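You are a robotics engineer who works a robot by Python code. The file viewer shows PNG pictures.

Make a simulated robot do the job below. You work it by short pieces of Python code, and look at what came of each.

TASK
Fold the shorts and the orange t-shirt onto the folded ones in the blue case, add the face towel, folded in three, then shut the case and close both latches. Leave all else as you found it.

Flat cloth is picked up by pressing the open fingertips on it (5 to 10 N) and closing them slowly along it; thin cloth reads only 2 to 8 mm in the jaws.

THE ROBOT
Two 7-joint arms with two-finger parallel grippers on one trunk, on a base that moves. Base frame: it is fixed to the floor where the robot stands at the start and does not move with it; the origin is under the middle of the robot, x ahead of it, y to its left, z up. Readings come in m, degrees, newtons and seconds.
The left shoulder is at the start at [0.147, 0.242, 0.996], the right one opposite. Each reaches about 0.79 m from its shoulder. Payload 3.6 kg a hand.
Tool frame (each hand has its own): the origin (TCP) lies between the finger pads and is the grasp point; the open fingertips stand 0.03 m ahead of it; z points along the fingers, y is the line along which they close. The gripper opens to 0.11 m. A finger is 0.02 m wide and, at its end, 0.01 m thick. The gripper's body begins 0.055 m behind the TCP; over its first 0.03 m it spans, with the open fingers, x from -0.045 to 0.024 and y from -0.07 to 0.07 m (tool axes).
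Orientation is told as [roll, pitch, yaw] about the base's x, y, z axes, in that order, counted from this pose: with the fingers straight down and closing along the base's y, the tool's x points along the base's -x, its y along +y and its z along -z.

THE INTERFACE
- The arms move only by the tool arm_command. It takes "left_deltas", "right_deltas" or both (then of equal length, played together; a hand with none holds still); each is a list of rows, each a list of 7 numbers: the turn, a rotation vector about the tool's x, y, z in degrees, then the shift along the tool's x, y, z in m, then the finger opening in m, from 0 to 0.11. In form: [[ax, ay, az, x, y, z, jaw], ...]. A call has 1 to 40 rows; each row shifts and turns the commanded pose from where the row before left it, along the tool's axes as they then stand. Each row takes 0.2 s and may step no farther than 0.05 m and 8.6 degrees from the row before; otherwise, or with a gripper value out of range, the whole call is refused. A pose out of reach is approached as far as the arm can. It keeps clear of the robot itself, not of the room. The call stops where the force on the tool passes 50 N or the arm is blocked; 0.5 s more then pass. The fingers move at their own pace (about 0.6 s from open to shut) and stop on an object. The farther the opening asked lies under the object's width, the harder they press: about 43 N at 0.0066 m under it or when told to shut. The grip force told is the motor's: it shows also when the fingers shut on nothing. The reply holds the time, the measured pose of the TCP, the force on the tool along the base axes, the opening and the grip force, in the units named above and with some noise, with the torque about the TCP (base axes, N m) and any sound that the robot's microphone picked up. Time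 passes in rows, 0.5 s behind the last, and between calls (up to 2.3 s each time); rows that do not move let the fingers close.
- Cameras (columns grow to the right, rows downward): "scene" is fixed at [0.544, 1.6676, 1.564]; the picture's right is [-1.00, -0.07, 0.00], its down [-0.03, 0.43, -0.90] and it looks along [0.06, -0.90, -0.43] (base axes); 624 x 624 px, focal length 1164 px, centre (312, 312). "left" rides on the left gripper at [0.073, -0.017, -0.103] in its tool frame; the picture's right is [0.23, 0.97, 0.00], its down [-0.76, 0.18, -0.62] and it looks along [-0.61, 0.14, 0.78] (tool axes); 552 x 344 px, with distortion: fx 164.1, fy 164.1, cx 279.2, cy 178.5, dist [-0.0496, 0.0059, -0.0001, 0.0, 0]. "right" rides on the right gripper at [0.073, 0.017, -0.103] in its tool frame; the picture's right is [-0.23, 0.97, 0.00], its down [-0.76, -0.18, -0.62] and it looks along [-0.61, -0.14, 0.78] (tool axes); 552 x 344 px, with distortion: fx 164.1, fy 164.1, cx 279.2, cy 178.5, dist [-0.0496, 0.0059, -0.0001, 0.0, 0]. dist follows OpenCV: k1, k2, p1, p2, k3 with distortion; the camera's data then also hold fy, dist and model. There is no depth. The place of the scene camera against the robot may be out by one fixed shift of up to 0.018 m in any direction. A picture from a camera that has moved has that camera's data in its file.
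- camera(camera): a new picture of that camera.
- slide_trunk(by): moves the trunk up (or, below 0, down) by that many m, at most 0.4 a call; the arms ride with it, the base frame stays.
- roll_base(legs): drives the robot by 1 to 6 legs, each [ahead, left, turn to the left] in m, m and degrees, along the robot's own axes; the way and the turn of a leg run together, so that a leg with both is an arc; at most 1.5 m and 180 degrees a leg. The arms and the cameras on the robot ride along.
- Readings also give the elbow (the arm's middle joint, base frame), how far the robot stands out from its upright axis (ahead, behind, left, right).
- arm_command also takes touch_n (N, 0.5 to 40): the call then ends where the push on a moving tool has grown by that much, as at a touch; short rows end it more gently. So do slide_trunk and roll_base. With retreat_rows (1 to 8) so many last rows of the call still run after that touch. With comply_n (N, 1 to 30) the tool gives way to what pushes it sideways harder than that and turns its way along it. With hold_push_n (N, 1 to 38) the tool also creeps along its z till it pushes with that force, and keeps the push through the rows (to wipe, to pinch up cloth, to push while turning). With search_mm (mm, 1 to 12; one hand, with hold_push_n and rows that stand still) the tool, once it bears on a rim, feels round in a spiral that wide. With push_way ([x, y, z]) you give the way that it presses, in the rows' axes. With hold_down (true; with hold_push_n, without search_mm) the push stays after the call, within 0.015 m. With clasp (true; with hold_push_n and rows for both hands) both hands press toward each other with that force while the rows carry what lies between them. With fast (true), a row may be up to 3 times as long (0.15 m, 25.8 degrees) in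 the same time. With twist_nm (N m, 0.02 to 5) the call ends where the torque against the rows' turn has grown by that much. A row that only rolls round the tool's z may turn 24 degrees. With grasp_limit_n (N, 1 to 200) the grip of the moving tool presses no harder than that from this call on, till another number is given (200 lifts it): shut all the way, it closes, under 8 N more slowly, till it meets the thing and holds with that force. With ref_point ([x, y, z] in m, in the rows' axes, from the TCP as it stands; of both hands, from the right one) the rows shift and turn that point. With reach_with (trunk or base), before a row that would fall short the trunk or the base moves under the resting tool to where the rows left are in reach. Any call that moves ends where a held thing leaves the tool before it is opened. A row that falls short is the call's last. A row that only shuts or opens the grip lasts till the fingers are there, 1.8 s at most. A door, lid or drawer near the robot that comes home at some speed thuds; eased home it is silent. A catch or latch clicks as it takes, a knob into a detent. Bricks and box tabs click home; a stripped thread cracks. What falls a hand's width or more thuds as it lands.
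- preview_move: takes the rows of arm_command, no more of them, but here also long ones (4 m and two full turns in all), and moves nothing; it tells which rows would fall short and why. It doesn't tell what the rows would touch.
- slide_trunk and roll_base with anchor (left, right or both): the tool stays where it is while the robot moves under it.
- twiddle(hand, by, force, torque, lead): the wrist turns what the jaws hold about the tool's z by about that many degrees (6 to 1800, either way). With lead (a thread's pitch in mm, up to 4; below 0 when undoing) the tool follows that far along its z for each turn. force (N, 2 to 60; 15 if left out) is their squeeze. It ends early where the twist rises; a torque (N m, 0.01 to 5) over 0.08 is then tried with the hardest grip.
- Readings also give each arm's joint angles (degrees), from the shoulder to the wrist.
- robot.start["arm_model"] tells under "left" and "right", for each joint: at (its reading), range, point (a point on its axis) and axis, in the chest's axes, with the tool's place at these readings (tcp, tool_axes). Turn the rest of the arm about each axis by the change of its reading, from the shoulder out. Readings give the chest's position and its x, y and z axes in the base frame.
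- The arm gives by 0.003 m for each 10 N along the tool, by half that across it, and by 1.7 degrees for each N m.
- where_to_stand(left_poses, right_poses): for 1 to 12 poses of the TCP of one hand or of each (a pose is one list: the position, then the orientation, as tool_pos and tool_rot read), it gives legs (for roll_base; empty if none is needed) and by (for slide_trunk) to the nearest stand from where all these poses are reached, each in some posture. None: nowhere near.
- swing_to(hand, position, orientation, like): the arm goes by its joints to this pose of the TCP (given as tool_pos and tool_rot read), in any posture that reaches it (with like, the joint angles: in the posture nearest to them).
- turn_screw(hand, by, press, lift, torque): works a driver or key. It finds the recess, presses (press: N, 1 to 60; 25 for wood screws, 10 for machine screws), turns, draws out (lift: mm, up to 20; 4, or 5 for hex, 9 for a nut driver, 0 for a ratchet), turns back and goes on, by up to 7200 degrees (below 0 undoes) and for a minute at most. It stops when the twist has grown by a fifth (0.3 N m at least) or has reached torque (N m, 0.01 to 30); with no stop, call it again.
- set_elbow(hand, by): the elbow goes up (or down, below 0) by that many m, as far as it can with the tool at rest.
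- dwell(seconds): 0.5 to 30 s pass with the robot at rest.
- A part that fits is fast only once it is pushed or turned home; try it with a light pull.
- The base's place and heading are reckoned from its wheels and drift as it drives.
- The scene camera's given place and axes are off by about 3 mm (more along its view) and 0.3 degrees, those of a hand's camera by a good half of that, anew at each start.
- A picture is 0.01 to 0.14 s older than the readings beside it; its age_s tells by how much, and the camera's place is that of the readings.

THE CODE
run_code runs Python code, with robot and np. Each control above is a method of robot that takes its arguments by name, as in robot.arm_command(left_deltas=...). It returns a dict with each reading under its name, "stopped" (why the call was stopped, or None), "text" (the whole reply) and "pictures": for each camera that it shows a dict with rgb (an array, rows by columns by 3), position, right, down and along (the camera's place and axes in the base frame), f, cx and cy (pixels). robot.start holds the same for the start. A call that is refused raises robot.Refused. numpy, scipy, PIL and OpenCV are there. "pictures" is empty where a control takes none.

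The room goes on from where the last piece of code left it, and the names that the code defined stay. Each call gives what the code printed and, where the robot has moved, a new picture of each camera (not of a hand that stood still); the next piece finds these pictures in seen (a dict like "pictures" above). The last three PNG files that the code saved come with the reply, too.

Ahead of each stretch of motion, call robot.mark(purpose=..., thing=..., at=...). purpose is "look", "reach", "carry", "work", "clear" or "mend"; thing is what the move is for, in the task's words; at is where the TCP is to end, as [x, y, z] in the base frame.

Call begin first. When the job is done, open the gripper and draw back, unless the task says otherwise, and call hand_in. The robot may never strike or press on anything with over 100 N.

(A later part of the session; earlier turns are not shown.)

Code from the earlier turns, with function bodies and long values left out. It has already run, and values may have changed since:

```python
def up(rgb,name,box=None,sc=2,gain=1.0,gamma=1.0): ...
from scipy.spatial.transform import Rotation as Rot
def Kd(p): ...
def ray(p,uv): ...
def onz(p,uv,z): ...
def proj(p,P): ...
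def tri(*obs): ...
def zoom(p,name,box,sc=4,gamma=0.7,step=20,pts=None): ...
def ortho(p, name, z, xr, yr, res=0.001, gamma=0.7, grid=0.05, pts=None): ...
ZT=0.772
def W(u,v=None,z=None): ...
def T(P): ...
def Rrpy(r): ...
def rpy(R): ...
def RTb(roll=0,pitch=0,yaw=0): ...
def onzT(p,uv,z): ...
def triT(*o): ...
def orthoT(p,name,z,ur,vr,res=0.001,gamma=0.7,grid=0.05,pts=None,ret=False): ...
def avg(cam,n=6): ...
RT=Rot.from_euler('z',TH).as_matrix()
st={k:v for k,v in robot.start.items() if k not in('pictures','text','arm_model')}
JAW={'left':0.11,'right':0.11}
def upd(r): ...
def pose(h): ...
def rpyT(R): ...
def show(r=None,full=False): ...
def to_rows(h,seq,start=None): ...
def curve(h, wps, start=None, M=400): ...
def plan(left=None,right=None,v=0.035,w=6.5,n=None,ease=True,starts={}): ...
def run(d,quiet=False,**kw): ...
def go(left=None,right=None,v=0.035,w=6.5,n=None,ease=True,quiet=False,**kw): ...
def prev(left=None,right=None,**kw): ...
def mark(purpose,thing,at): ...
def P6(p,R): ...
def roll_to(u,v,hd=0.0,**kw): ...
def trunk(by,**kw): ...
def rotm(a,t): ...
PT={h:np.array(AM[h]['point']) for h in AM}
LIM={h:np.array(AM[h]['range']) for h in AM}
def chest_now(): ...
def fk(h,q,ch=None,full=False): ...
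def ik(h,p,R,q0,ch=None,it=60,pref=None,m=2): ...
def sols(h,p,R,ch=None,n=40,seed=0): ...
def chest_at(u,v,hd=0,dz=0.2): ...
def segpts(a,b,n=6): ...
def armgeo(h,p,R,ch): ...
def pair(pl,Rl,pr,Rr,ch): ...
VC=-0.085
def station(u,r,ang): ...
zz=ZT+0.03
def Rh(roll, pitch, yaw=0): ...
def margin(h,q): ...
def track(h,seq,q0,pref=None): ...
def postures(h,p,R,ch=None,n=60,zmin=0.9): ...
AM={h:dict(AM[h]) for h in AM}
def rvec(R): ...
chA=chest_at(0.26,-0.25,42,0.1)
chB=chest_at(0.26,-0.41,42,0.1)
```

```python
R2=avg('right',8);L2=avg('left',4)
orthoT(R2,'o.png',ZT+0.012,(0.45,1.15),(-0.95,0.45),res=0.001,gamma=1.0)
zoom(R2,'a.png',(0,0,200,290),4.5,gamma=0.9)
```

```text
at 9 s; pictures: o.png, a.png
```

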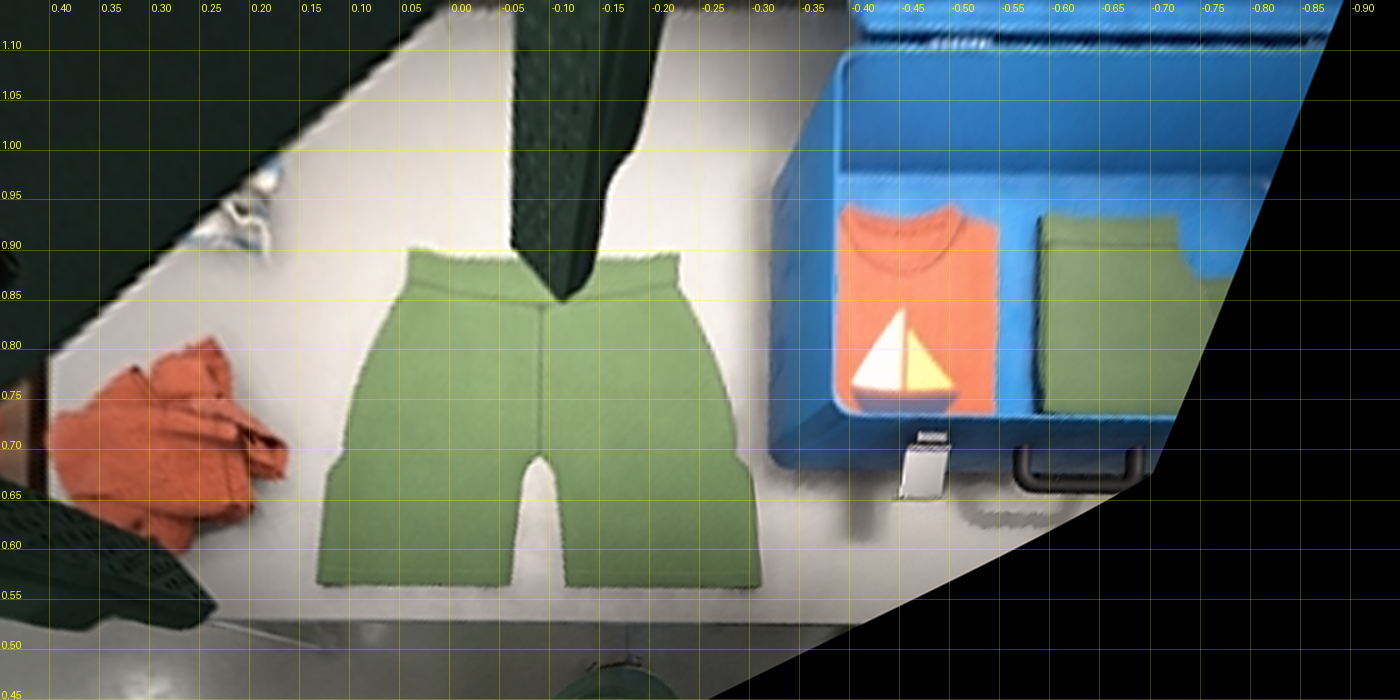

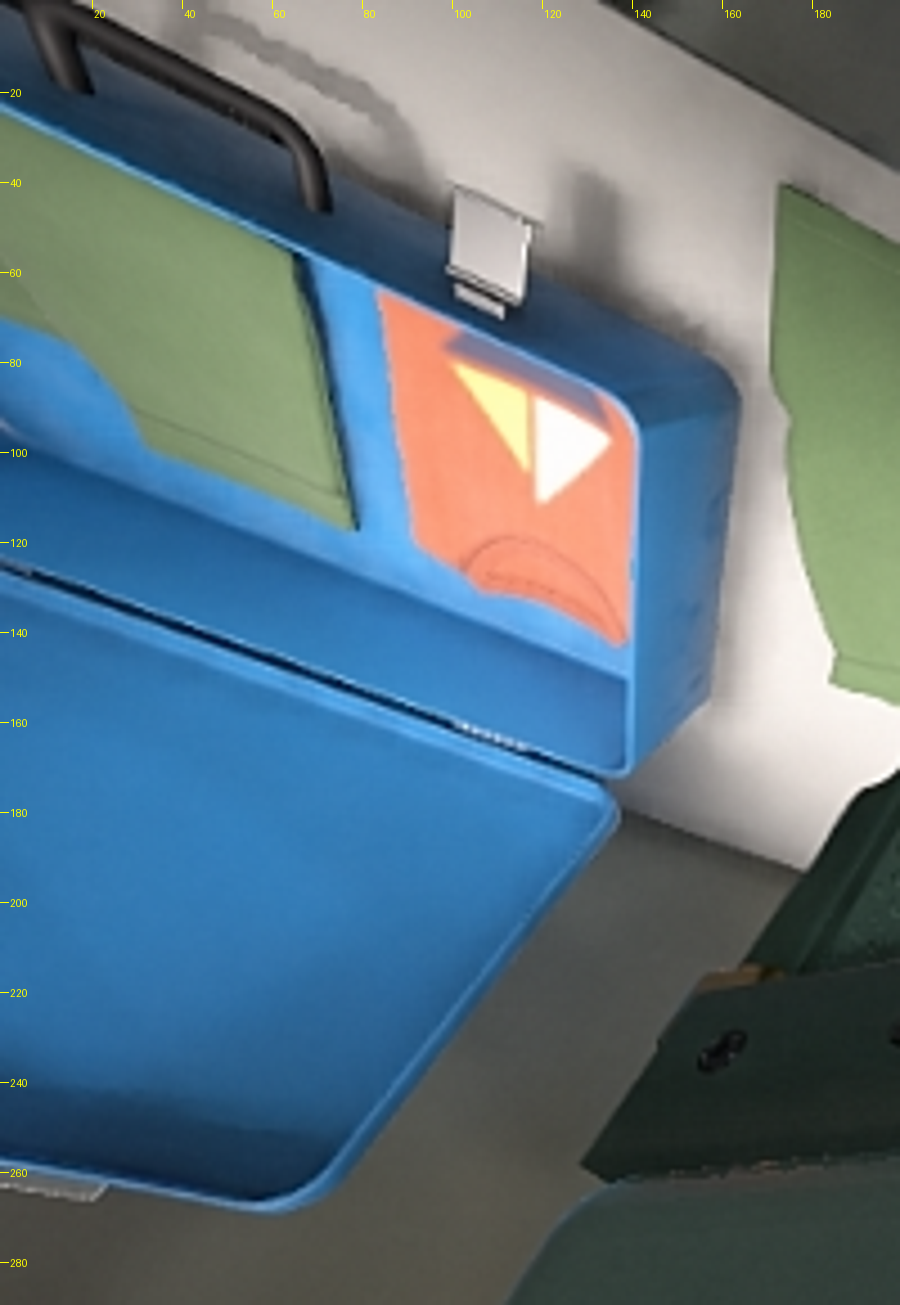

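```python
def swing(h,p,R,like=None):
    kw={} if like is None else dict(like=[float(x) for x in like])
    r=upd(robot.swing_to(hand=h,position=[float(x) for x in W(p)],orientation=[float(x) for x in rpy(R)],**kw)); show(r); return r
pr=[0.872,0.045,0.985];pl=[0.60,0.122,0.985]
qr=ik('right',pr,Rh(0,-10),[94,30,-93,70,102,-95,117])[0];ql=ik('left',pl,Rh(0,0),[95,20,-95,96,108,-100,66])[0]
print(qr.round(),ql.round())
mark('reach','the shorts',pr)
swing('right',pr,Rh(0,-10),qr)
mark('reach','the shorts',pl)
swing('left',pl,Rh(0,0),ql)
```

```text
[  95.   18.  -92.   54.  112. -102.  111.] [  97.   19.  -94.   90.  122. -104.   62.]
L [0.2534 0.32   1.1612] [-0.1  0.4 41.4] F [-0.1 -0.1 -0.1] gap 0.1099 gf 0.1 elb [0.43 0.13 1.23] q [101, -18, 65, 112, 15, 149, 21]
R [0.8726 0.045  0.9848] [ -0.2 -10.1  -0.1] F [-0.1  0.1 -0.2] gap 0.1099 gf 0.0 elb [ 0.75 -0.23  1.19] q [95, 18, -90, 54, 111, -103, 111]
base [ 0.265 -0.245] 41.4 chest [ 0.303 -0.214  1.204] out [0.7, 0.3, 0.5, 0.37] t 14.2
L [0.6001 0.1217 0.9855] [0.2 0.1 0. ] F [0. 0. 0.] gap 0.1099 gf 0.1 elb [0.34 0.24 1.2 ] q [98, 19, -96, 90, 122, -102, 62]
R [0.8721 0.0449 0.9849] [ -0.2 -10.1  -0.1] F [0.3 0.2 0. ] gap 0.1099 gf 0.0 elb [ 0.75 -0.23  1.19] q [95, 18, -90, 55, 111, -103, 112]
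base [ 0.265 -0.245] 41.4 chest [ 0.303 -0.214  1.204] out [0.7, 0.3, 0.38, 0.37] t 22.2
at 22 s; pictures: scene, right, left
```

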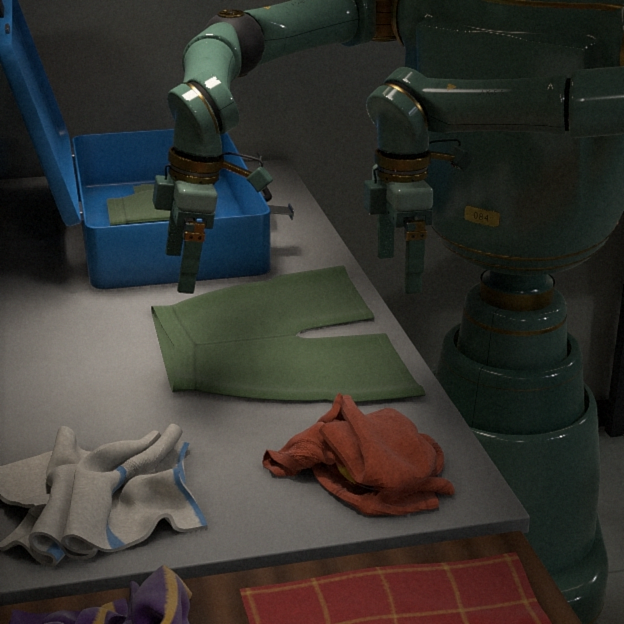

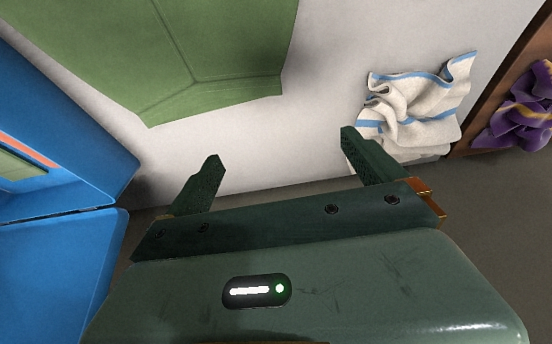

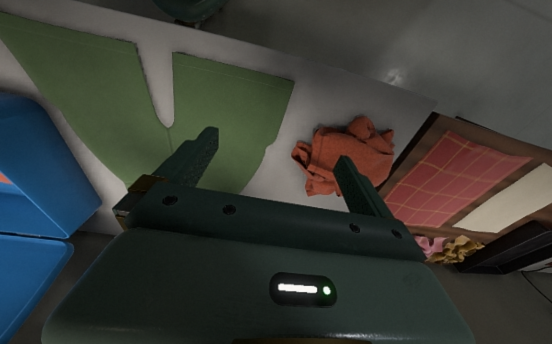

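```python
R3=avg('right',6);L3=avg('left',6);S3=avg('scene',4)
orthoT(R3,'o.png',ZT,(0.7,1.25),(-0.35,0.9),res=0.0009,gamma=1.0)
orthoT(L3,'ol.png',ZT,(0.48,0.95),(-0.35,0.45),res=0.0006,gamma=0.7)
zoom(R3,'a.png',(330,30,552,190),6,gamma=0.8)
```

```text
at 22 s; pictures: o.png, ol.png, a.png
```

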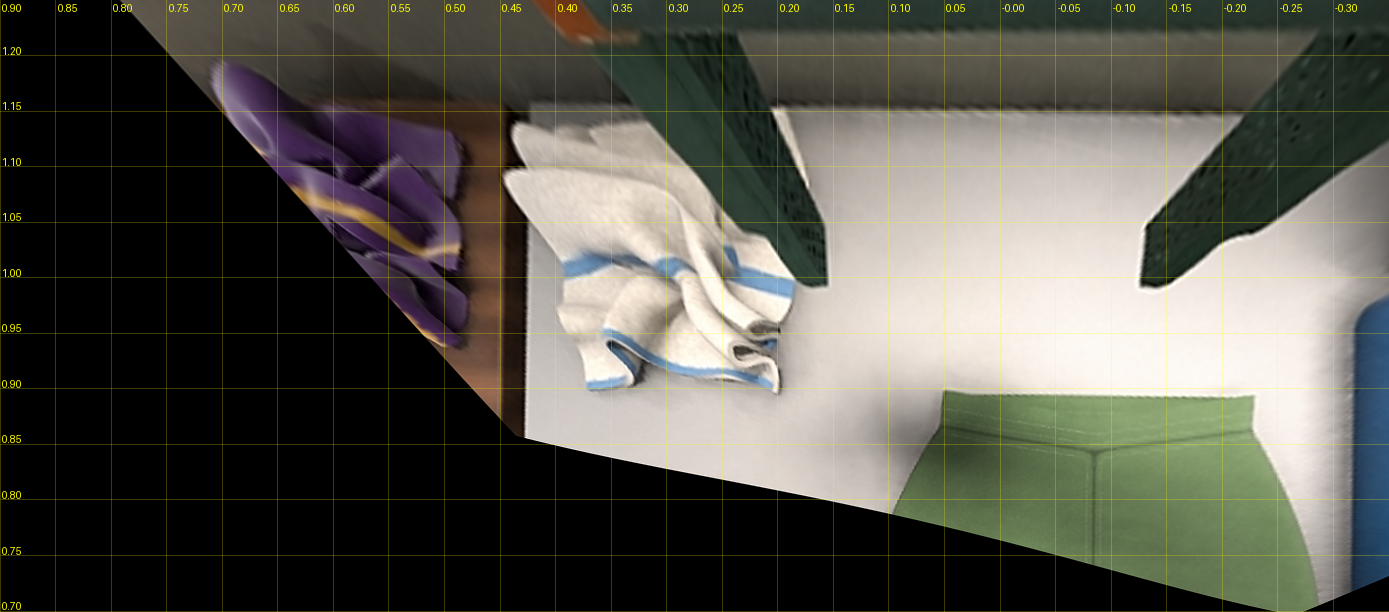

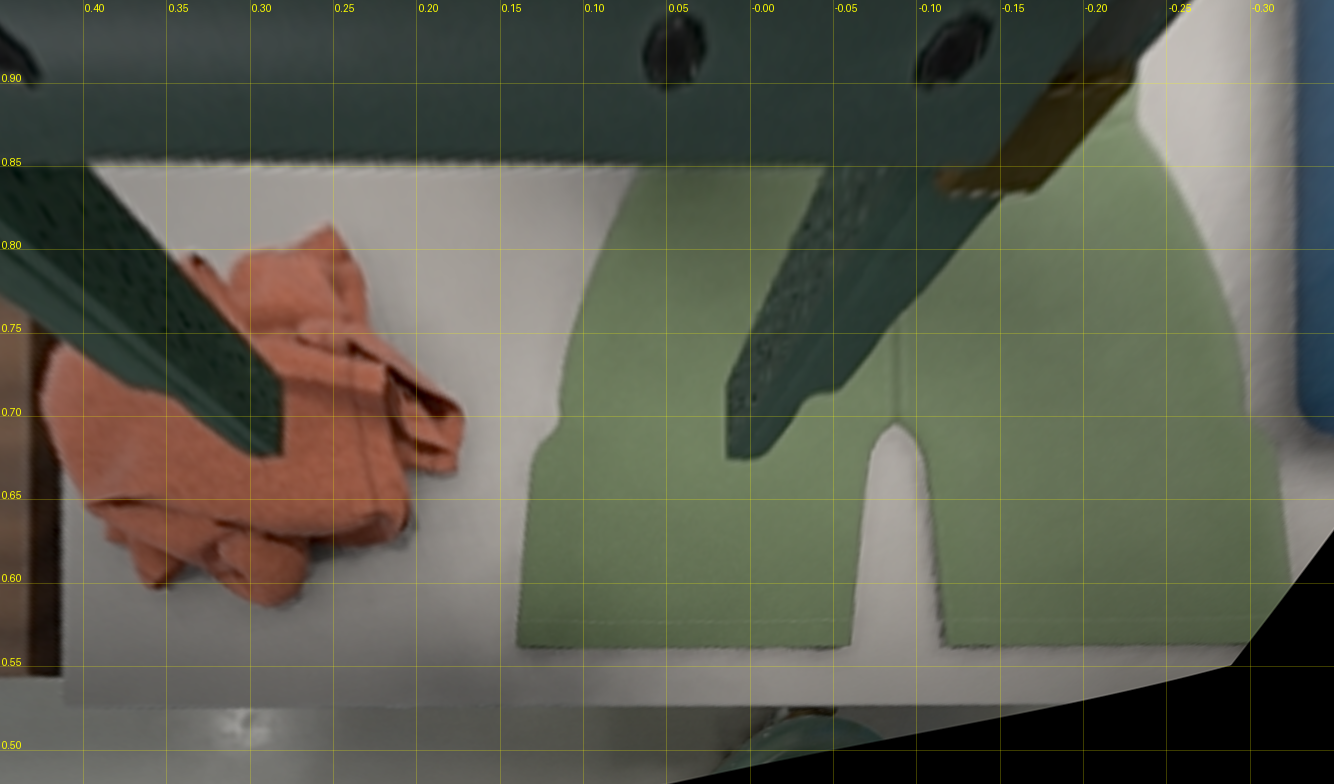

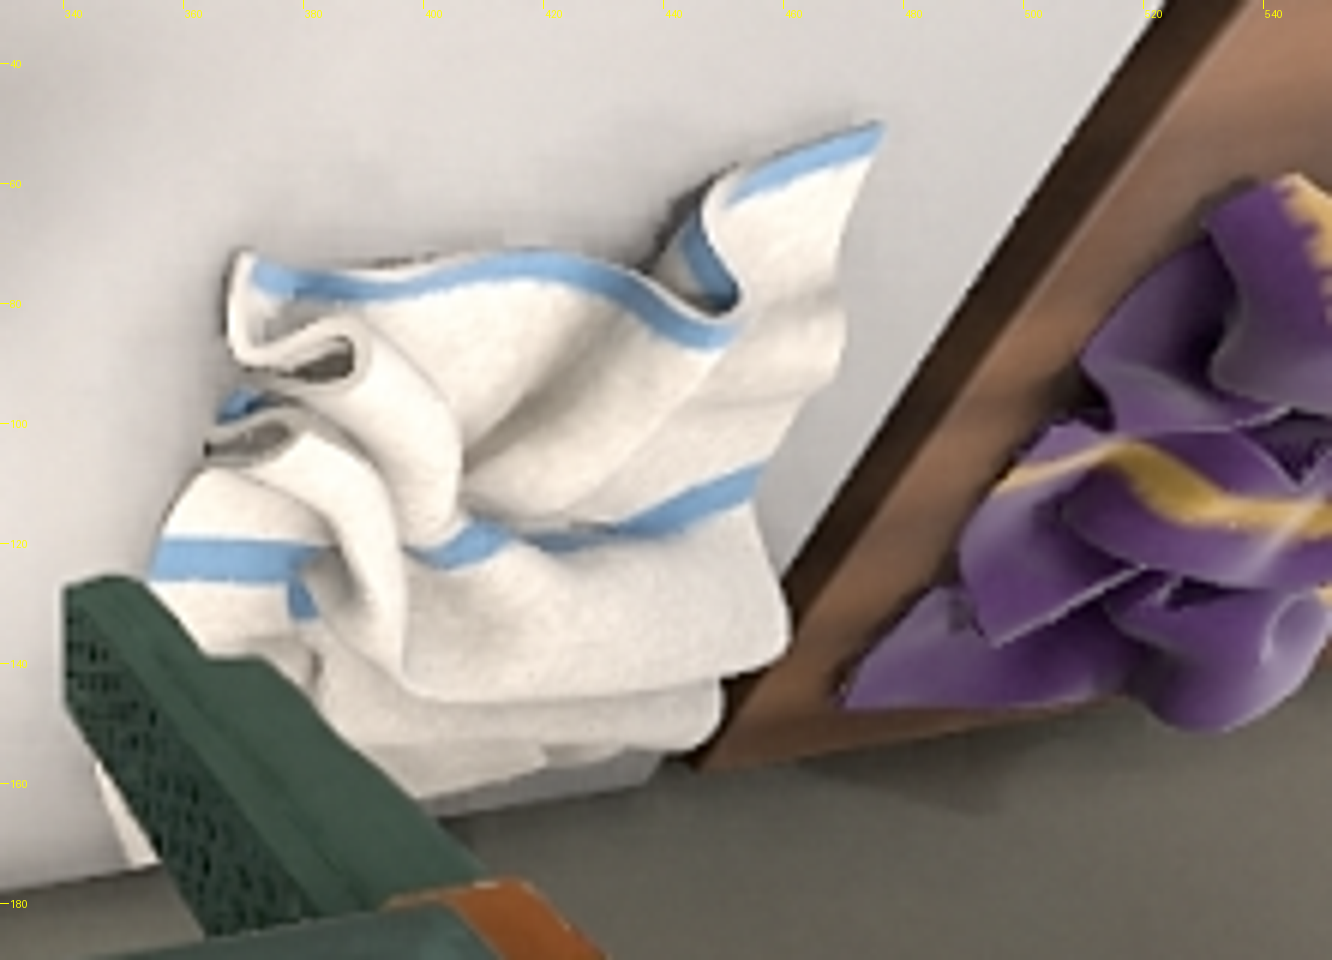

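```python
def tipto(tip,R): return np.array(tip,float)-0.03*(RT.T@R)[:,2]
def tip(h):
    p,R=pose(h); return p+0.03*(RT.T@R)[:,2]
mark('reach','the shorts',[0.583,0.1245,0.80])
trunk(-0.1)
Rl=Rh(0,0);Rr=Rh(0,-10)
go(left=[(tipto([0.583,0.1245,ZT+0.022],Rl),Rl,0.045)],right=[(tipto([0.878,0.0375,ZT+0.022],Rr),Rr,0.045)],v=0.025)
```

```text
L [0.5991 0.1222 0.8869] [ 0.2  0.  -0. ] F [-0.1  0.2  0.2] gap 0.1099 gf 0.1 elb [0.35 0.27 1.12] q [109, 21, -101, 100, 123, -96, 66]
R [0.8715 0.0444 0.8867] [ 0.  -9.7 -0.2] F [ 0.  -0.3  0.1] gap 0.1099 gf 0.0 elb [ 0.79 -0.24  1.06] q [96, 24, -81, 70, 109, -113, 123]
base [ 0.265 -0.245] 41.4 chest [ 0.33  -0.191  1.103] out [0.7, 0.3, 0.39, 0.41] t 24.0
travel [-0.217, 0.546]
  | left joints allow a turn about the tool's z of: [250.0, -130.0]
  | right joints allow a turn about the tool's z of: [50.0, -290.0]
L [0.5835 0.1239 0.8223] [-0.1  0.   0.1] F [-0.1 -0.1 -0.2] gap 0.0451 gf 0.1 elb [0.35 0.27 1.08] q [102, 23, -104, 102, 113, -91, 65]
R [0.8743 0.0379 0.8226] [  0. -10.  -0.] F [-0.2 -0.   0.1] gap 0.0451 gf 0.1 elb [ 0.79 -0.25  1.03] q [89, 25, -82, 69, 100, -105, 119]
base [ 0.265 -0.245] 41.4 chest [ 0.331 -0.19   1.103] out [0.69, 0.3, 0.4, 0.41] t 25.5
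at 25 s; pictures: scene, right, left
```

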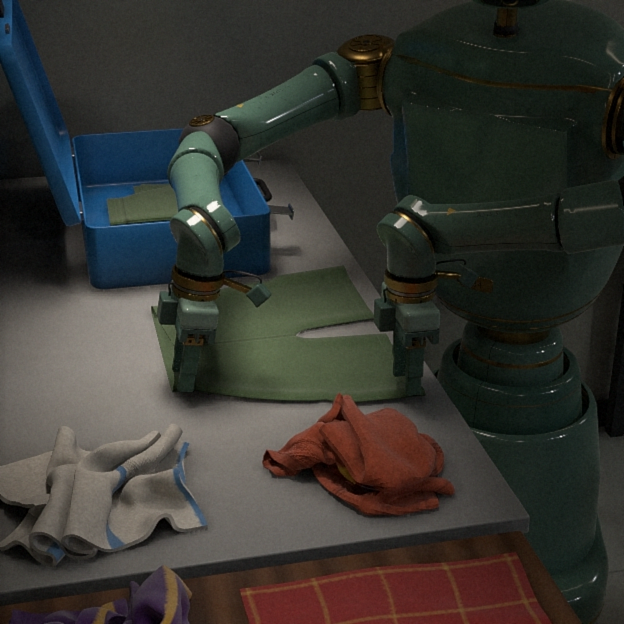

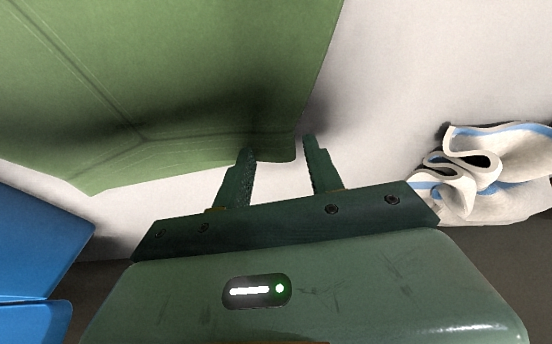

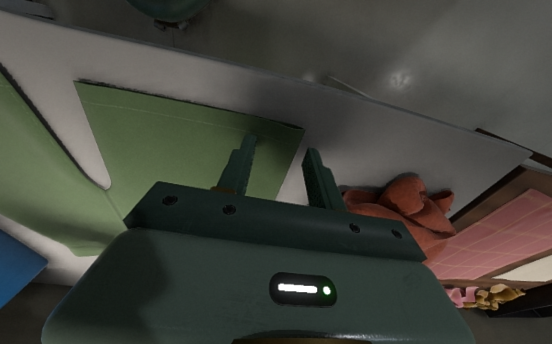

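```python
print(triT((seen['left'],(304,128.5)),(L3,(294,81))),triT((seen['right'],(142,139.5)),(R3,(193.5,82))))
def still(h,n,jaw=None): return [[0,0,0,0,0,0,JAW[h] if jaw is None else jaw]]*n
d={'left_deltas':[[0,0,0,0,0,0.004,0.045]]*2+still('left',5),'right_deltas':[[0,0,0,0,0,0.004,0.045]]*2+still('right',5)}
r=run(d,hold_push_n=6)
print(tip('left'),tip('right'))
```

```text
(array([0.5593, 0.1386, 0.7895]), [0.0015, 0.0015]) (array([ 0.8399, -0.0816,  0.7837]), [0.0001, 0.0001])
  | left joints allow a turn about the tool's z of: [250.0, -130.0]
  | right joints allow a turn about the tool's z of: [50.0, -290.0]
L [0.5832 0.1235 0.808 ] [-0.4  0.   0.1] F [-0.4  0.4  3.8] gap 0.0449 gf 0.1 elb [0.34 0.27 1.07] q [100, 23, -104, 101, 111, -90, 64]
R [0.8757 0.0381 0.8132] [ -0.2 -10.1   0.1] F [-1.  -1.   6.4] gap 0.0451 gf 0.7 elb [ 0.79 -0.24  1.02] q [88, 24, -82, 68, 99, -104, 118]
base [ 0.265 -0.245] 41.4 chest [ 0.33  -0.19   1.103] out [0.69, 0.3, 0.4, 0.41] t 27.1
[0.58318734 0.12325602 0.77800073] [0.88094873 0.038012   0.78366508]
at 27 s; pictures: scene, right, left
```

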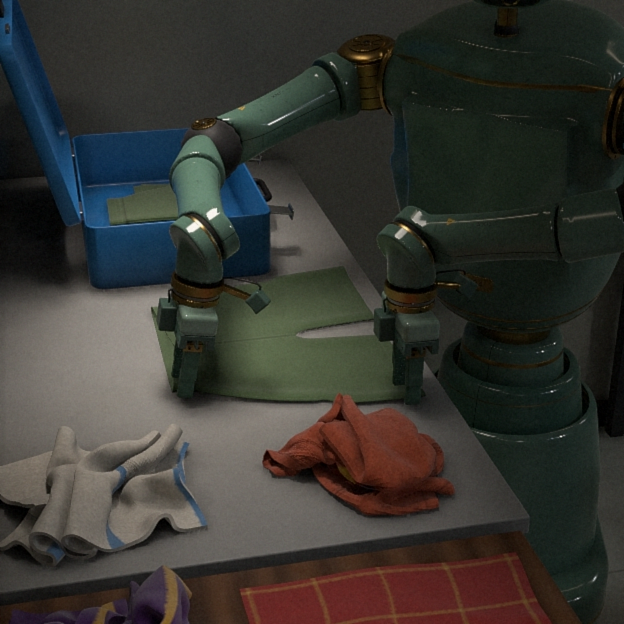

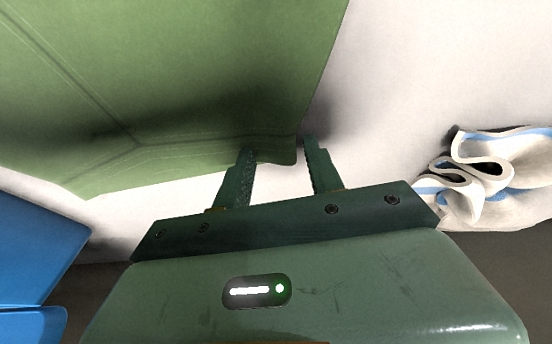

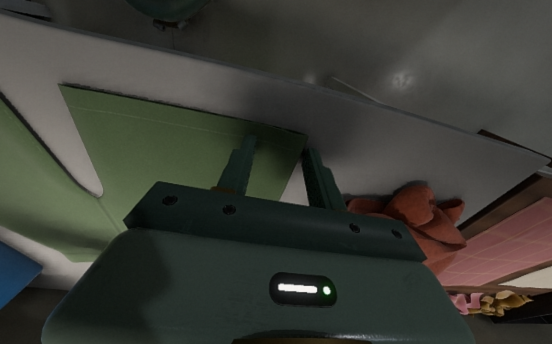

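```python
def closerows(h,n=8,keep=0.0,end=0.0):
    # keep=+1: the finger on the tool's +y side stays put; -1: the other one
    j0=JAW[h]; js=np.linspace(j0,end,n+1)[1:]
    return [[0,0,0,0,keep*(j0-end)/n/2,0,float(j)] for j in js]+[[0,0,0,0,0,0,end]]*2
mark('work','the shorts',[0.583,0.105,0.808])
r=run({'left_deltas':closerows('left',8,-0.85),'right_deltas':closerows('right',8,-0.85)},hold_push_n=6)
print(tip('left'),tip('right'))
zoom(r['pictures']['left'],'a.png',(200,80,360,200),6) if 'left' in r['pictures'] else print(r['pictures'].keys())
zoom(r['pictures']['right'],'b.png',(200,80,360,200),6) if 'right' in r['pictures'] else None
```

```text
| left joints allow a turn about the tool's z of: [250.0, -110.0]
  | right joints allow a turn about the tool's z of: [50.0, -290.0]
L [0.5839 0.1055 0.8079] [-0.2 -0.2  0.1] F [1.3 0.9 5.1] gap 0.0032 gf 43.4 elb [0.35 0.27 1.07] q [100, 21, -104, 102, 110, -90, 67]
R [0.8749 0.0194 0.8136] [  0.2 -10.3   0.2] F [-1.2  2.2  6.3] gap 0.0062 gf 10.3 elb [ 0.8  -0.27  1.02] q [88, 28, -82, 74, 99, -104, 119]
base [ 0.265 -0.245] 41.4 chest [ 0.33  -0.19   1.103] out [0.68, 0.3, 0.39, 0.43] t 29.3
[0.58396016 0.10544324 0.77790037] [0.88022952 0.01950093 0.78408363]
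dict_keys([])
at 29 s; pictures: scene, right, left
```

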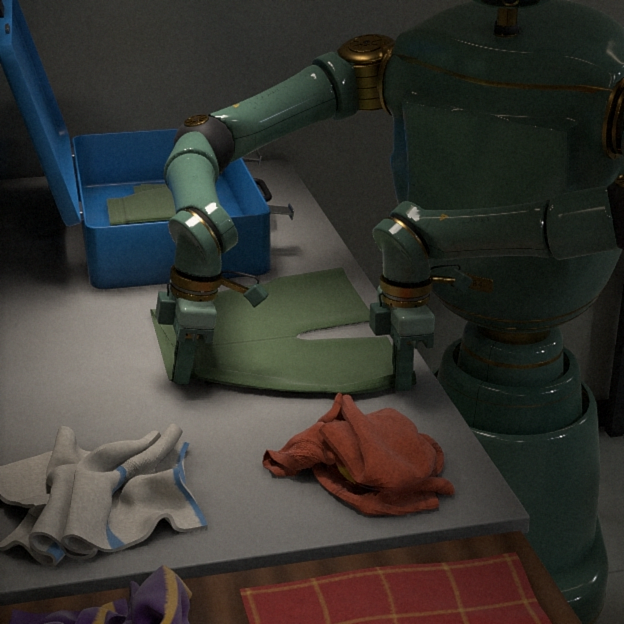

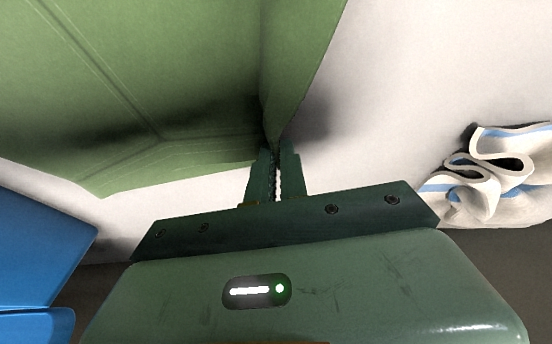

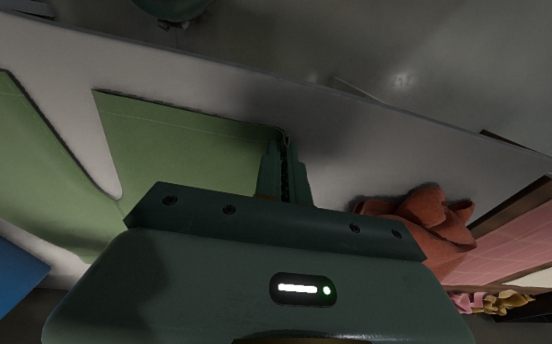

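```python
a=avg('left',4);b=avg('right',4);c=avg('scene',4)
zoom(a,'a.png',(220,90,340,200),7,gamma=0.5);zoom(b,'b.png',(210,70,340,200),6,gamma=0.5);zoom(c,'c.png',(130,250,450,420),4,gamma=0.55)
r=upd(robot.camera(camera='right')); show(r)
```

```text
| taken
L [0.5839 0.1055 0.8079] [-0.2 -0.2  0.1] F [1.3 0.9 5.1] gap 0.0032 gf 43.4 elb [0.35 0.27 1.07] q [100, 21, -104, 102, 110, -90, 67]
R [0.8749 0.0194 0.8136] [  0.2 -10.3   0.2] F [-1.2  2.2  6.3] gap 0.0062 gf 10.3 elb [ 0.8  -0.27  1.02] q [88, 28, -82, 74, 99, -104, 119]
base [ 0.265 -0.245] 41.4 chest [ 0.33  -0.19   1.103] out [0.68, 0.3, 0.39, 0.43] t 29.3
at 29 s; pictures: a.png, b.png, c.png
```

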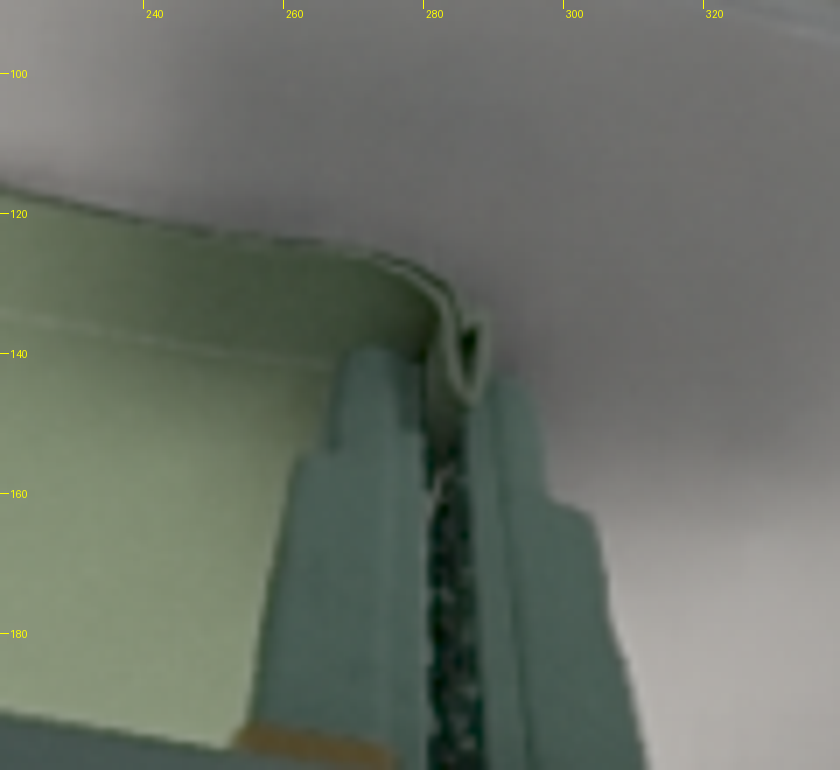

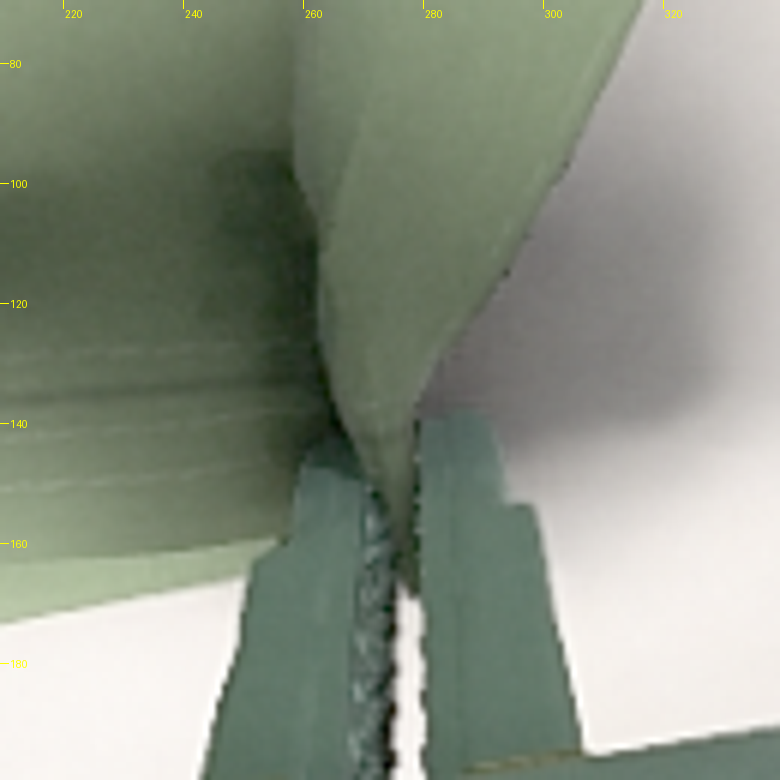

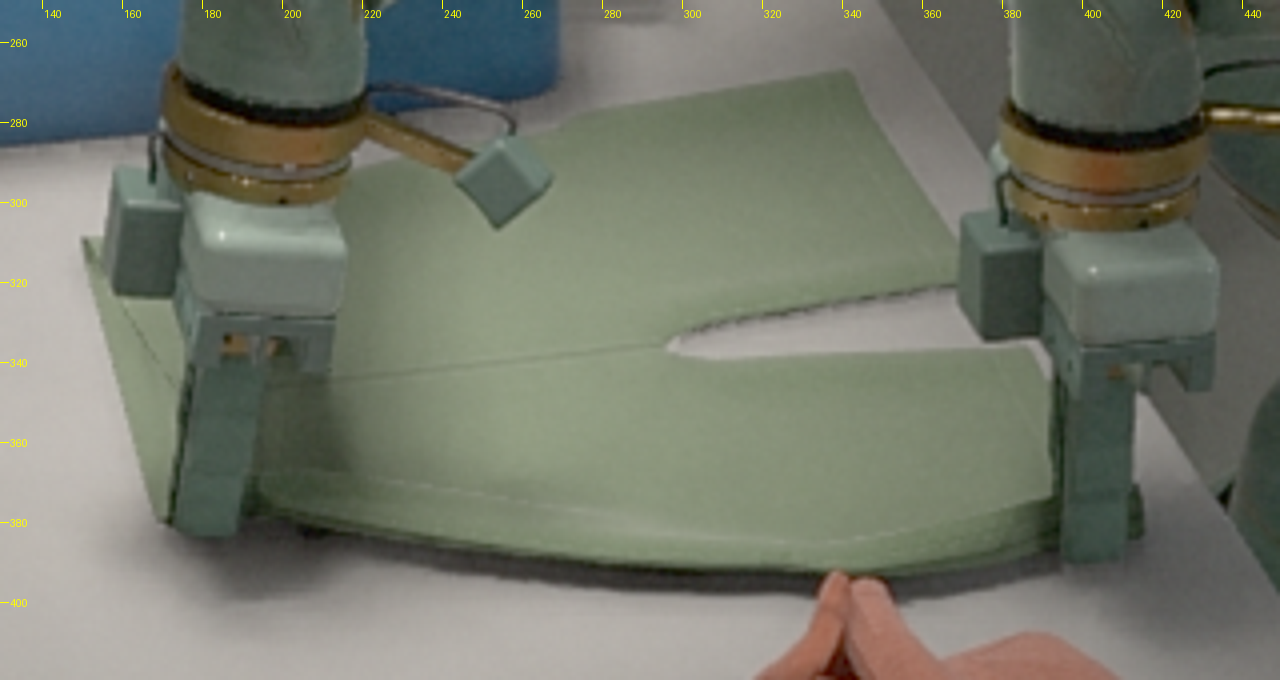

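```python
ZT=0.776
Rl=Rh(0,0);Rr=Rh(0,-10)
mark('work','the shorts',[0.584,-0.015,0.96])
go(left=[(tipto([0.584,0.085,ZT+0.06],Rl),Rl),(tipto([0.584,-0.015,ZT+0.15],Rl),Rl)],
   right=[(tipto([0.880,0.010,ZT+0.035],Rr),Rr),(tipto([0.880,-0.025,ZT+0.075],Rr),Rr)],v=0.022)
for b in((0.24,-0.37),(0.265,-0.37)):
    chB=chest_at(*b,41.4,0.1)
    print(pair([0.584,-0.30,0.82],Rh(0,0),[0.875,-0.21,0.82],Rr,chB),ik('left',[0.584,-0.30,0.82],Rh(0,0),st['left_joint angles'],chB))
```

```text
| left joints allow a turn about the tool's z of: [300.0, -130.0]
  | right joints allow a turn about the tool's z of: [50.0, -310.0]
L [ 0.5842 -0.0158  0.9533] [-0.3  0.1 -0. ] F [ 0.8 -0.  -0.5] gap 0.0032 gf 43.1 elb [0.4  0.21 1.19] q [121, 7, -98, 107, 134, -95, 85]
R [ 0.8759 -0.0255  0.878 ] [ -0.  -10.    0.2] F [-1.1  0.3  0. ] gap 0.0046 gf 42.8 elb [ 0.81 -0.31  1.06] q [94, 38, -82, 87, 109, -112, 126]
base [ 0.265 -0.245] 41.4 chest [ 0.331 -0.19   1.103] out [0.65, 0.3, 0.31, 0.48] t 32.0
(-1, None) (array([  92.4925361 ,  -21.        ,  -98.37565604,   89.0757263 ,
        111.46166418, -103.56208655,  102.30490073]), np.float64(0.0002499106000908115), array([ 0.45827212, -0.04025698,  1.03680444]))
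(-1, None) (array([ 101.76683105,  -21.        , -104.59151075,   95.6080187 ,
        113.3606719 ,  -91.37841092,  103.07255597]), np.float64(0.00015683261889825955), array([ 0.48770476, -0.03556739,  1.07869332]))
at 32 s; pictures: scene, right, left
```

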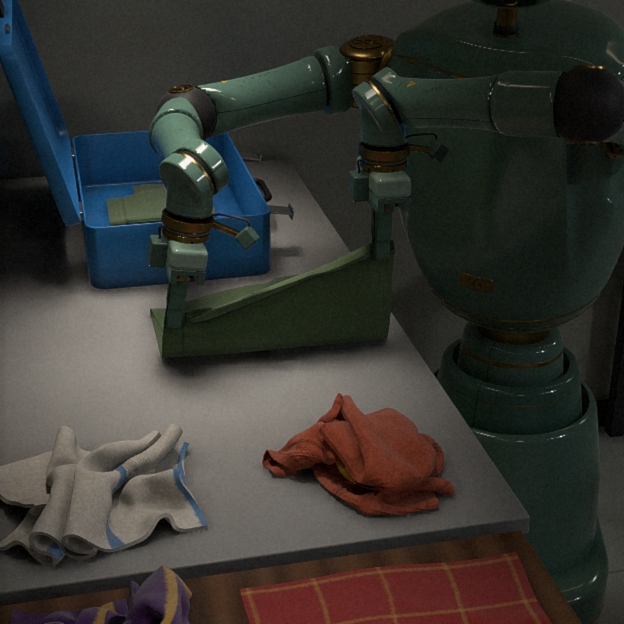

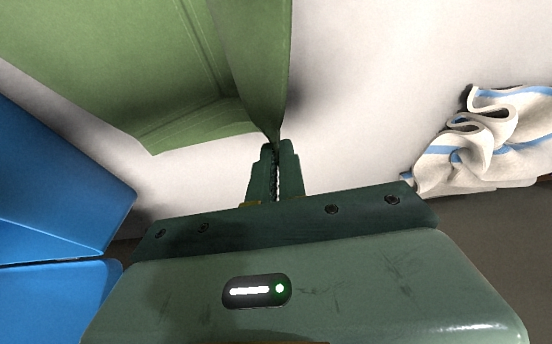

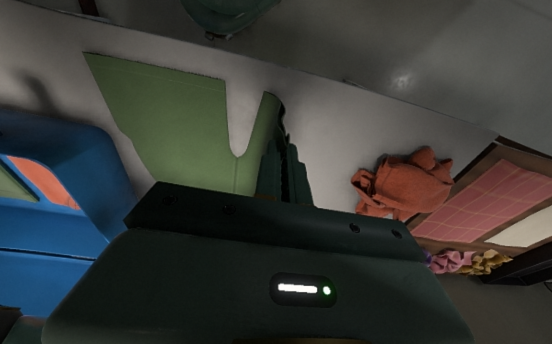

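```python
for b in((0.265,-0.365),(0.265,-0.42)):
  chB=chest_at(*b,41.4,0.1)
  for ro,pi in((0,0),(-10,0),(-15,0),(-10,-10),(-20,0)):
    for v in(-0.275,-0.31):
      R=Rh(ro,pi);p=tipto([0.584,v,0.79],R)
      q,e,el=ik('left',p,R,[95,-5,-98,95,110,-95,95],chB,pref=[95,-5,-98,95,110,-95,95])
      print(b,ro,pi,v,pair(p,R,[0.875,-0.2,0.82],Rr,chB)[0],q.round(),round(e,4))
a=avg('left',4)
orthoT(a,'ol.png',ZT+0.005,(0.48,0.95),(-0.35,0.2),res=0.0006,gamma=0.7)
b=avg('right',4)
orthoT(b,'o.png',ZT+0.005,(0.7,1.0),(-0.35,0.2),res=0.0006,gamma=1)
```

```text
(0.265, -0.365) 0 0 -0.275 -1 [  97.  -17. -102.   98.  112.  -98.  104.] 0.0001
(0.265, -0.365) 0 0 -0.31 -1 [  86.  -21.  -96.   94.  110. -112.  111.] 0.0001
(0.265, -0.365) -10 0 -0.275 0.041257056699401884 [ 92.  -9. -98. 101. 108. -92.  97.] 0.0
(0.265, -0.365) -10 0 -0.31 -1 [ 92. -15. -98.  98. 108. -92. 100.] 0.0
(0.265, -0.365) -15 0 -0.275 0.04955109754204523 [ 89.  -6. -96. 102. 107. -90.  93.] 0.0
(0.265, -0.365) -15 0 -0.31 0.02712234151178286 [ 89. -12. -97.  99. 106. -89.  96.] 0.0
(0.265, -0.365) -10 -10 -0.275 0.026244133798455804 [ 91.  -7. -99. 110.  94. -91. 105.] 0.0001
(0.265, -0.365) -10 -10 -0.31 0.0038153777681934065 [  90.  -13. -100.  107.   94.  -91.  109.] 0.0001
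(0.265, -0.365) -20 0 -0.275 0.05792262669640952 [ 86.  -3. -94. 103. 106. -87.  89.] 0.0001
(0.265, -0.365) -20 0 -0.31 0.03549387066614712 [ 86.  -8. -95. 101. 105. -86.  92.] 0.0001
(0.265, -0.42) 0 0 -0.275 0.06039804849800867 [  98.   -7. -101.  102.  111.  -98.   99.] 0.0
(0.265, -0.42) 0 0 -0.31 0.0379692924677463 [  98.  -13. -102.  100.  112.  -98.  102.] 0.0
(0.265, -0.42) -10 0 -0.275 0.07650224474695708 [ 92.  -0. -97. 104. 109. -93.  92.] 0.0
(0.265, -0.42) -10 0 -0.31 0.05407348871669468 [ 92.  -6. -97. 102. 108. -92.  95.] 0.0
(0.265, -0.42) -15 0 -0.275 0.08479628558960042 [ 89.   3. -95. 105. 108. -90.  87.] 0.0001
(0.265, -0.42) -15 0 -0.31 0.062367529559338025 [ 89.  -3. -95. 103. 107. -90.  91.] 0.0001
(0.265, -0.42) -10 -10 -0.275 0.06148932184601097 [ 91.   3. -97. 113.  95. -90.  98.] 0.0001
(0.265, -0.42) -10 -10 -0.31 0.0390605658157486 [ 91.  -3. -98. 111.  94. -91. 103.] 0.0001
(0.265, -0.42) -20 0 -0.275 0.09316781474396471 [ 87.   6. -92. 105. 109. -88.  83.] 0.0001
(0.265, -0.42) -20 0 -0.31 0.07073905871370229 [ 86.   0. -93. 104. 107. -87.  87.] 0.0001
at 32 s; pictures: ol.png, o.png
```

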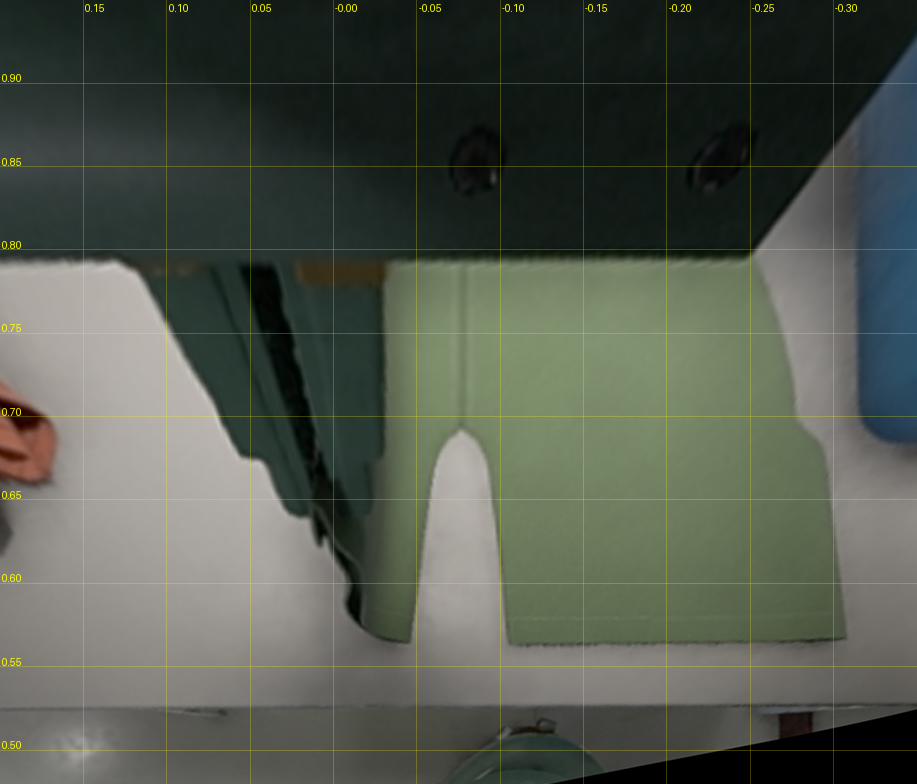

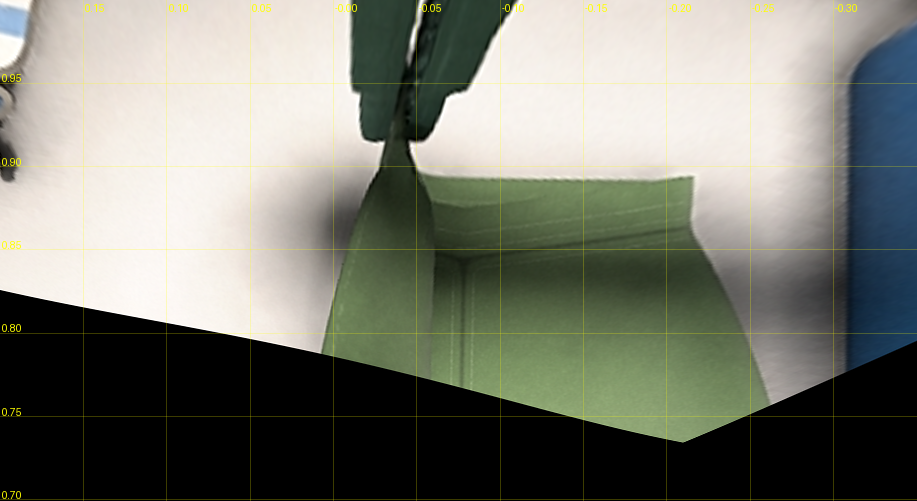

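```python
mark('work','the shorts',[0.586,-0.27,0.82])
roll_to(0.265,-0.365,41.4)
Rl=Rh(-8,0);Rr=Rh(0,-10)
tl=tip('left');tr=tip('right');print(tl,tr)
mv=dict(left=[(tipto([0.586,-0.22,ZT+0.085],Rh(-5,0)),Rh(-5,0)),(tipto([0.587,-0.270,ZT+0.018],Rl),Rl)],
   right=[(tipto([0.878,-0.162,ZT+0.048],Rr),Rr),(tipto([0.877,-0.180,ZT+0.022],Rr),Rr)],v=0.022)
r=prev(**mv)
if 'fall short' not in r['text']: go(**mv)
```

```text
L [ 0.5838 -0.1379  0.9534] [-0.1  0.2  0. ] F [ 0.9 -0.3 -0.5] gap 0.0032 gf 42.9 elb [0.4  0.09 1.19] q [121, 6, -98, 107, 134, -95, 85]
R [ 0.8755 -0.148   0.878 ] [ -0.  -10.    0.2] F [-1.   0.3 -0.3] gap 0.0046 gf 43.1 elb [ 0.81 -0.44  1.06] q [94, 38, -82, 87, 109, -112, 126]
base [ 0.264 -0.37 ] 41.4 chest [ 0.33  -0.313  1.103] out [0.65, 0.31, 0.31, 0.48] t 33.9
[ 0.58370045 -0.13799719  0.92340023] [ 0.88073887 -0.14800245  0.84845577]
11 rows: every row is in reach
  | left joints allow a turn about the tool's z of: [280.0, -100.0]
  | right joints allow a turn about the tool's z of: [50.0, -300.0]
L [ 0.5873 -0.2653  0.8238] [-7.7  0.   0.2] F [1.1 0.5 0.6] gap 0.0032 gf 42.7 elb [0.47 0.01 1.09] q [104, -12, -106, 100, 112, -79, 93]
R [ 0.8715 -0.1793  0.8275] [ -0.  -10.1   0.3] F [-0.6 -0.   0.2] gap 0.0046 gf 42.7 elb [ 0.81 -0.47  1.03] q [88, 43, -82, 93, 102, -106, 124]
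base [ 0.264 -0.37 ] 41.4 chest [ 0.33  -0.312  1.103] out [0.63, 0.31, 0.3, 0.5] t 36.9
at 37 s; pictures: scene, right, left
```

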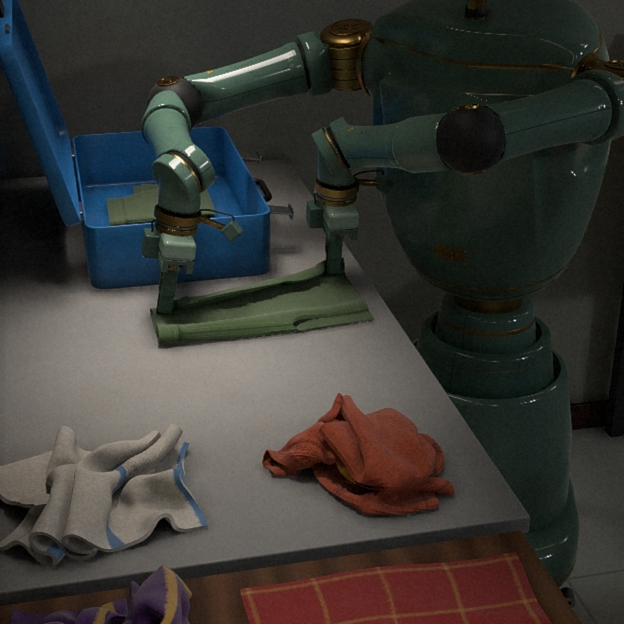

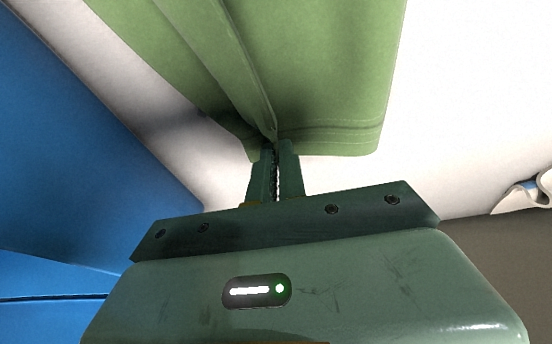

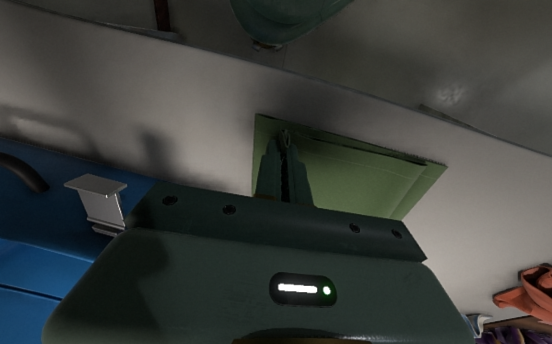

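```python
a=avg('left',4);b=avg('right',4);c=avg('scene',4)
orthoT(a,'ol.png',ZT+0.007,(0.5,0.72),(-0.37,0.0),res=0.0004,gamma=0.5,grid=0.02)
orthoT(b,'o.png',ZT+0.008,(0.74,0.96),(-0.37,0.0),res=0.0004,gamma=0.8,grid=0.02)
zoom(c,'c.png',(130,230,400,370),5,gamma=0.55)
Llatch=a
```

```text
at 37 s; pictures: ol.png, o.png, c.png
```

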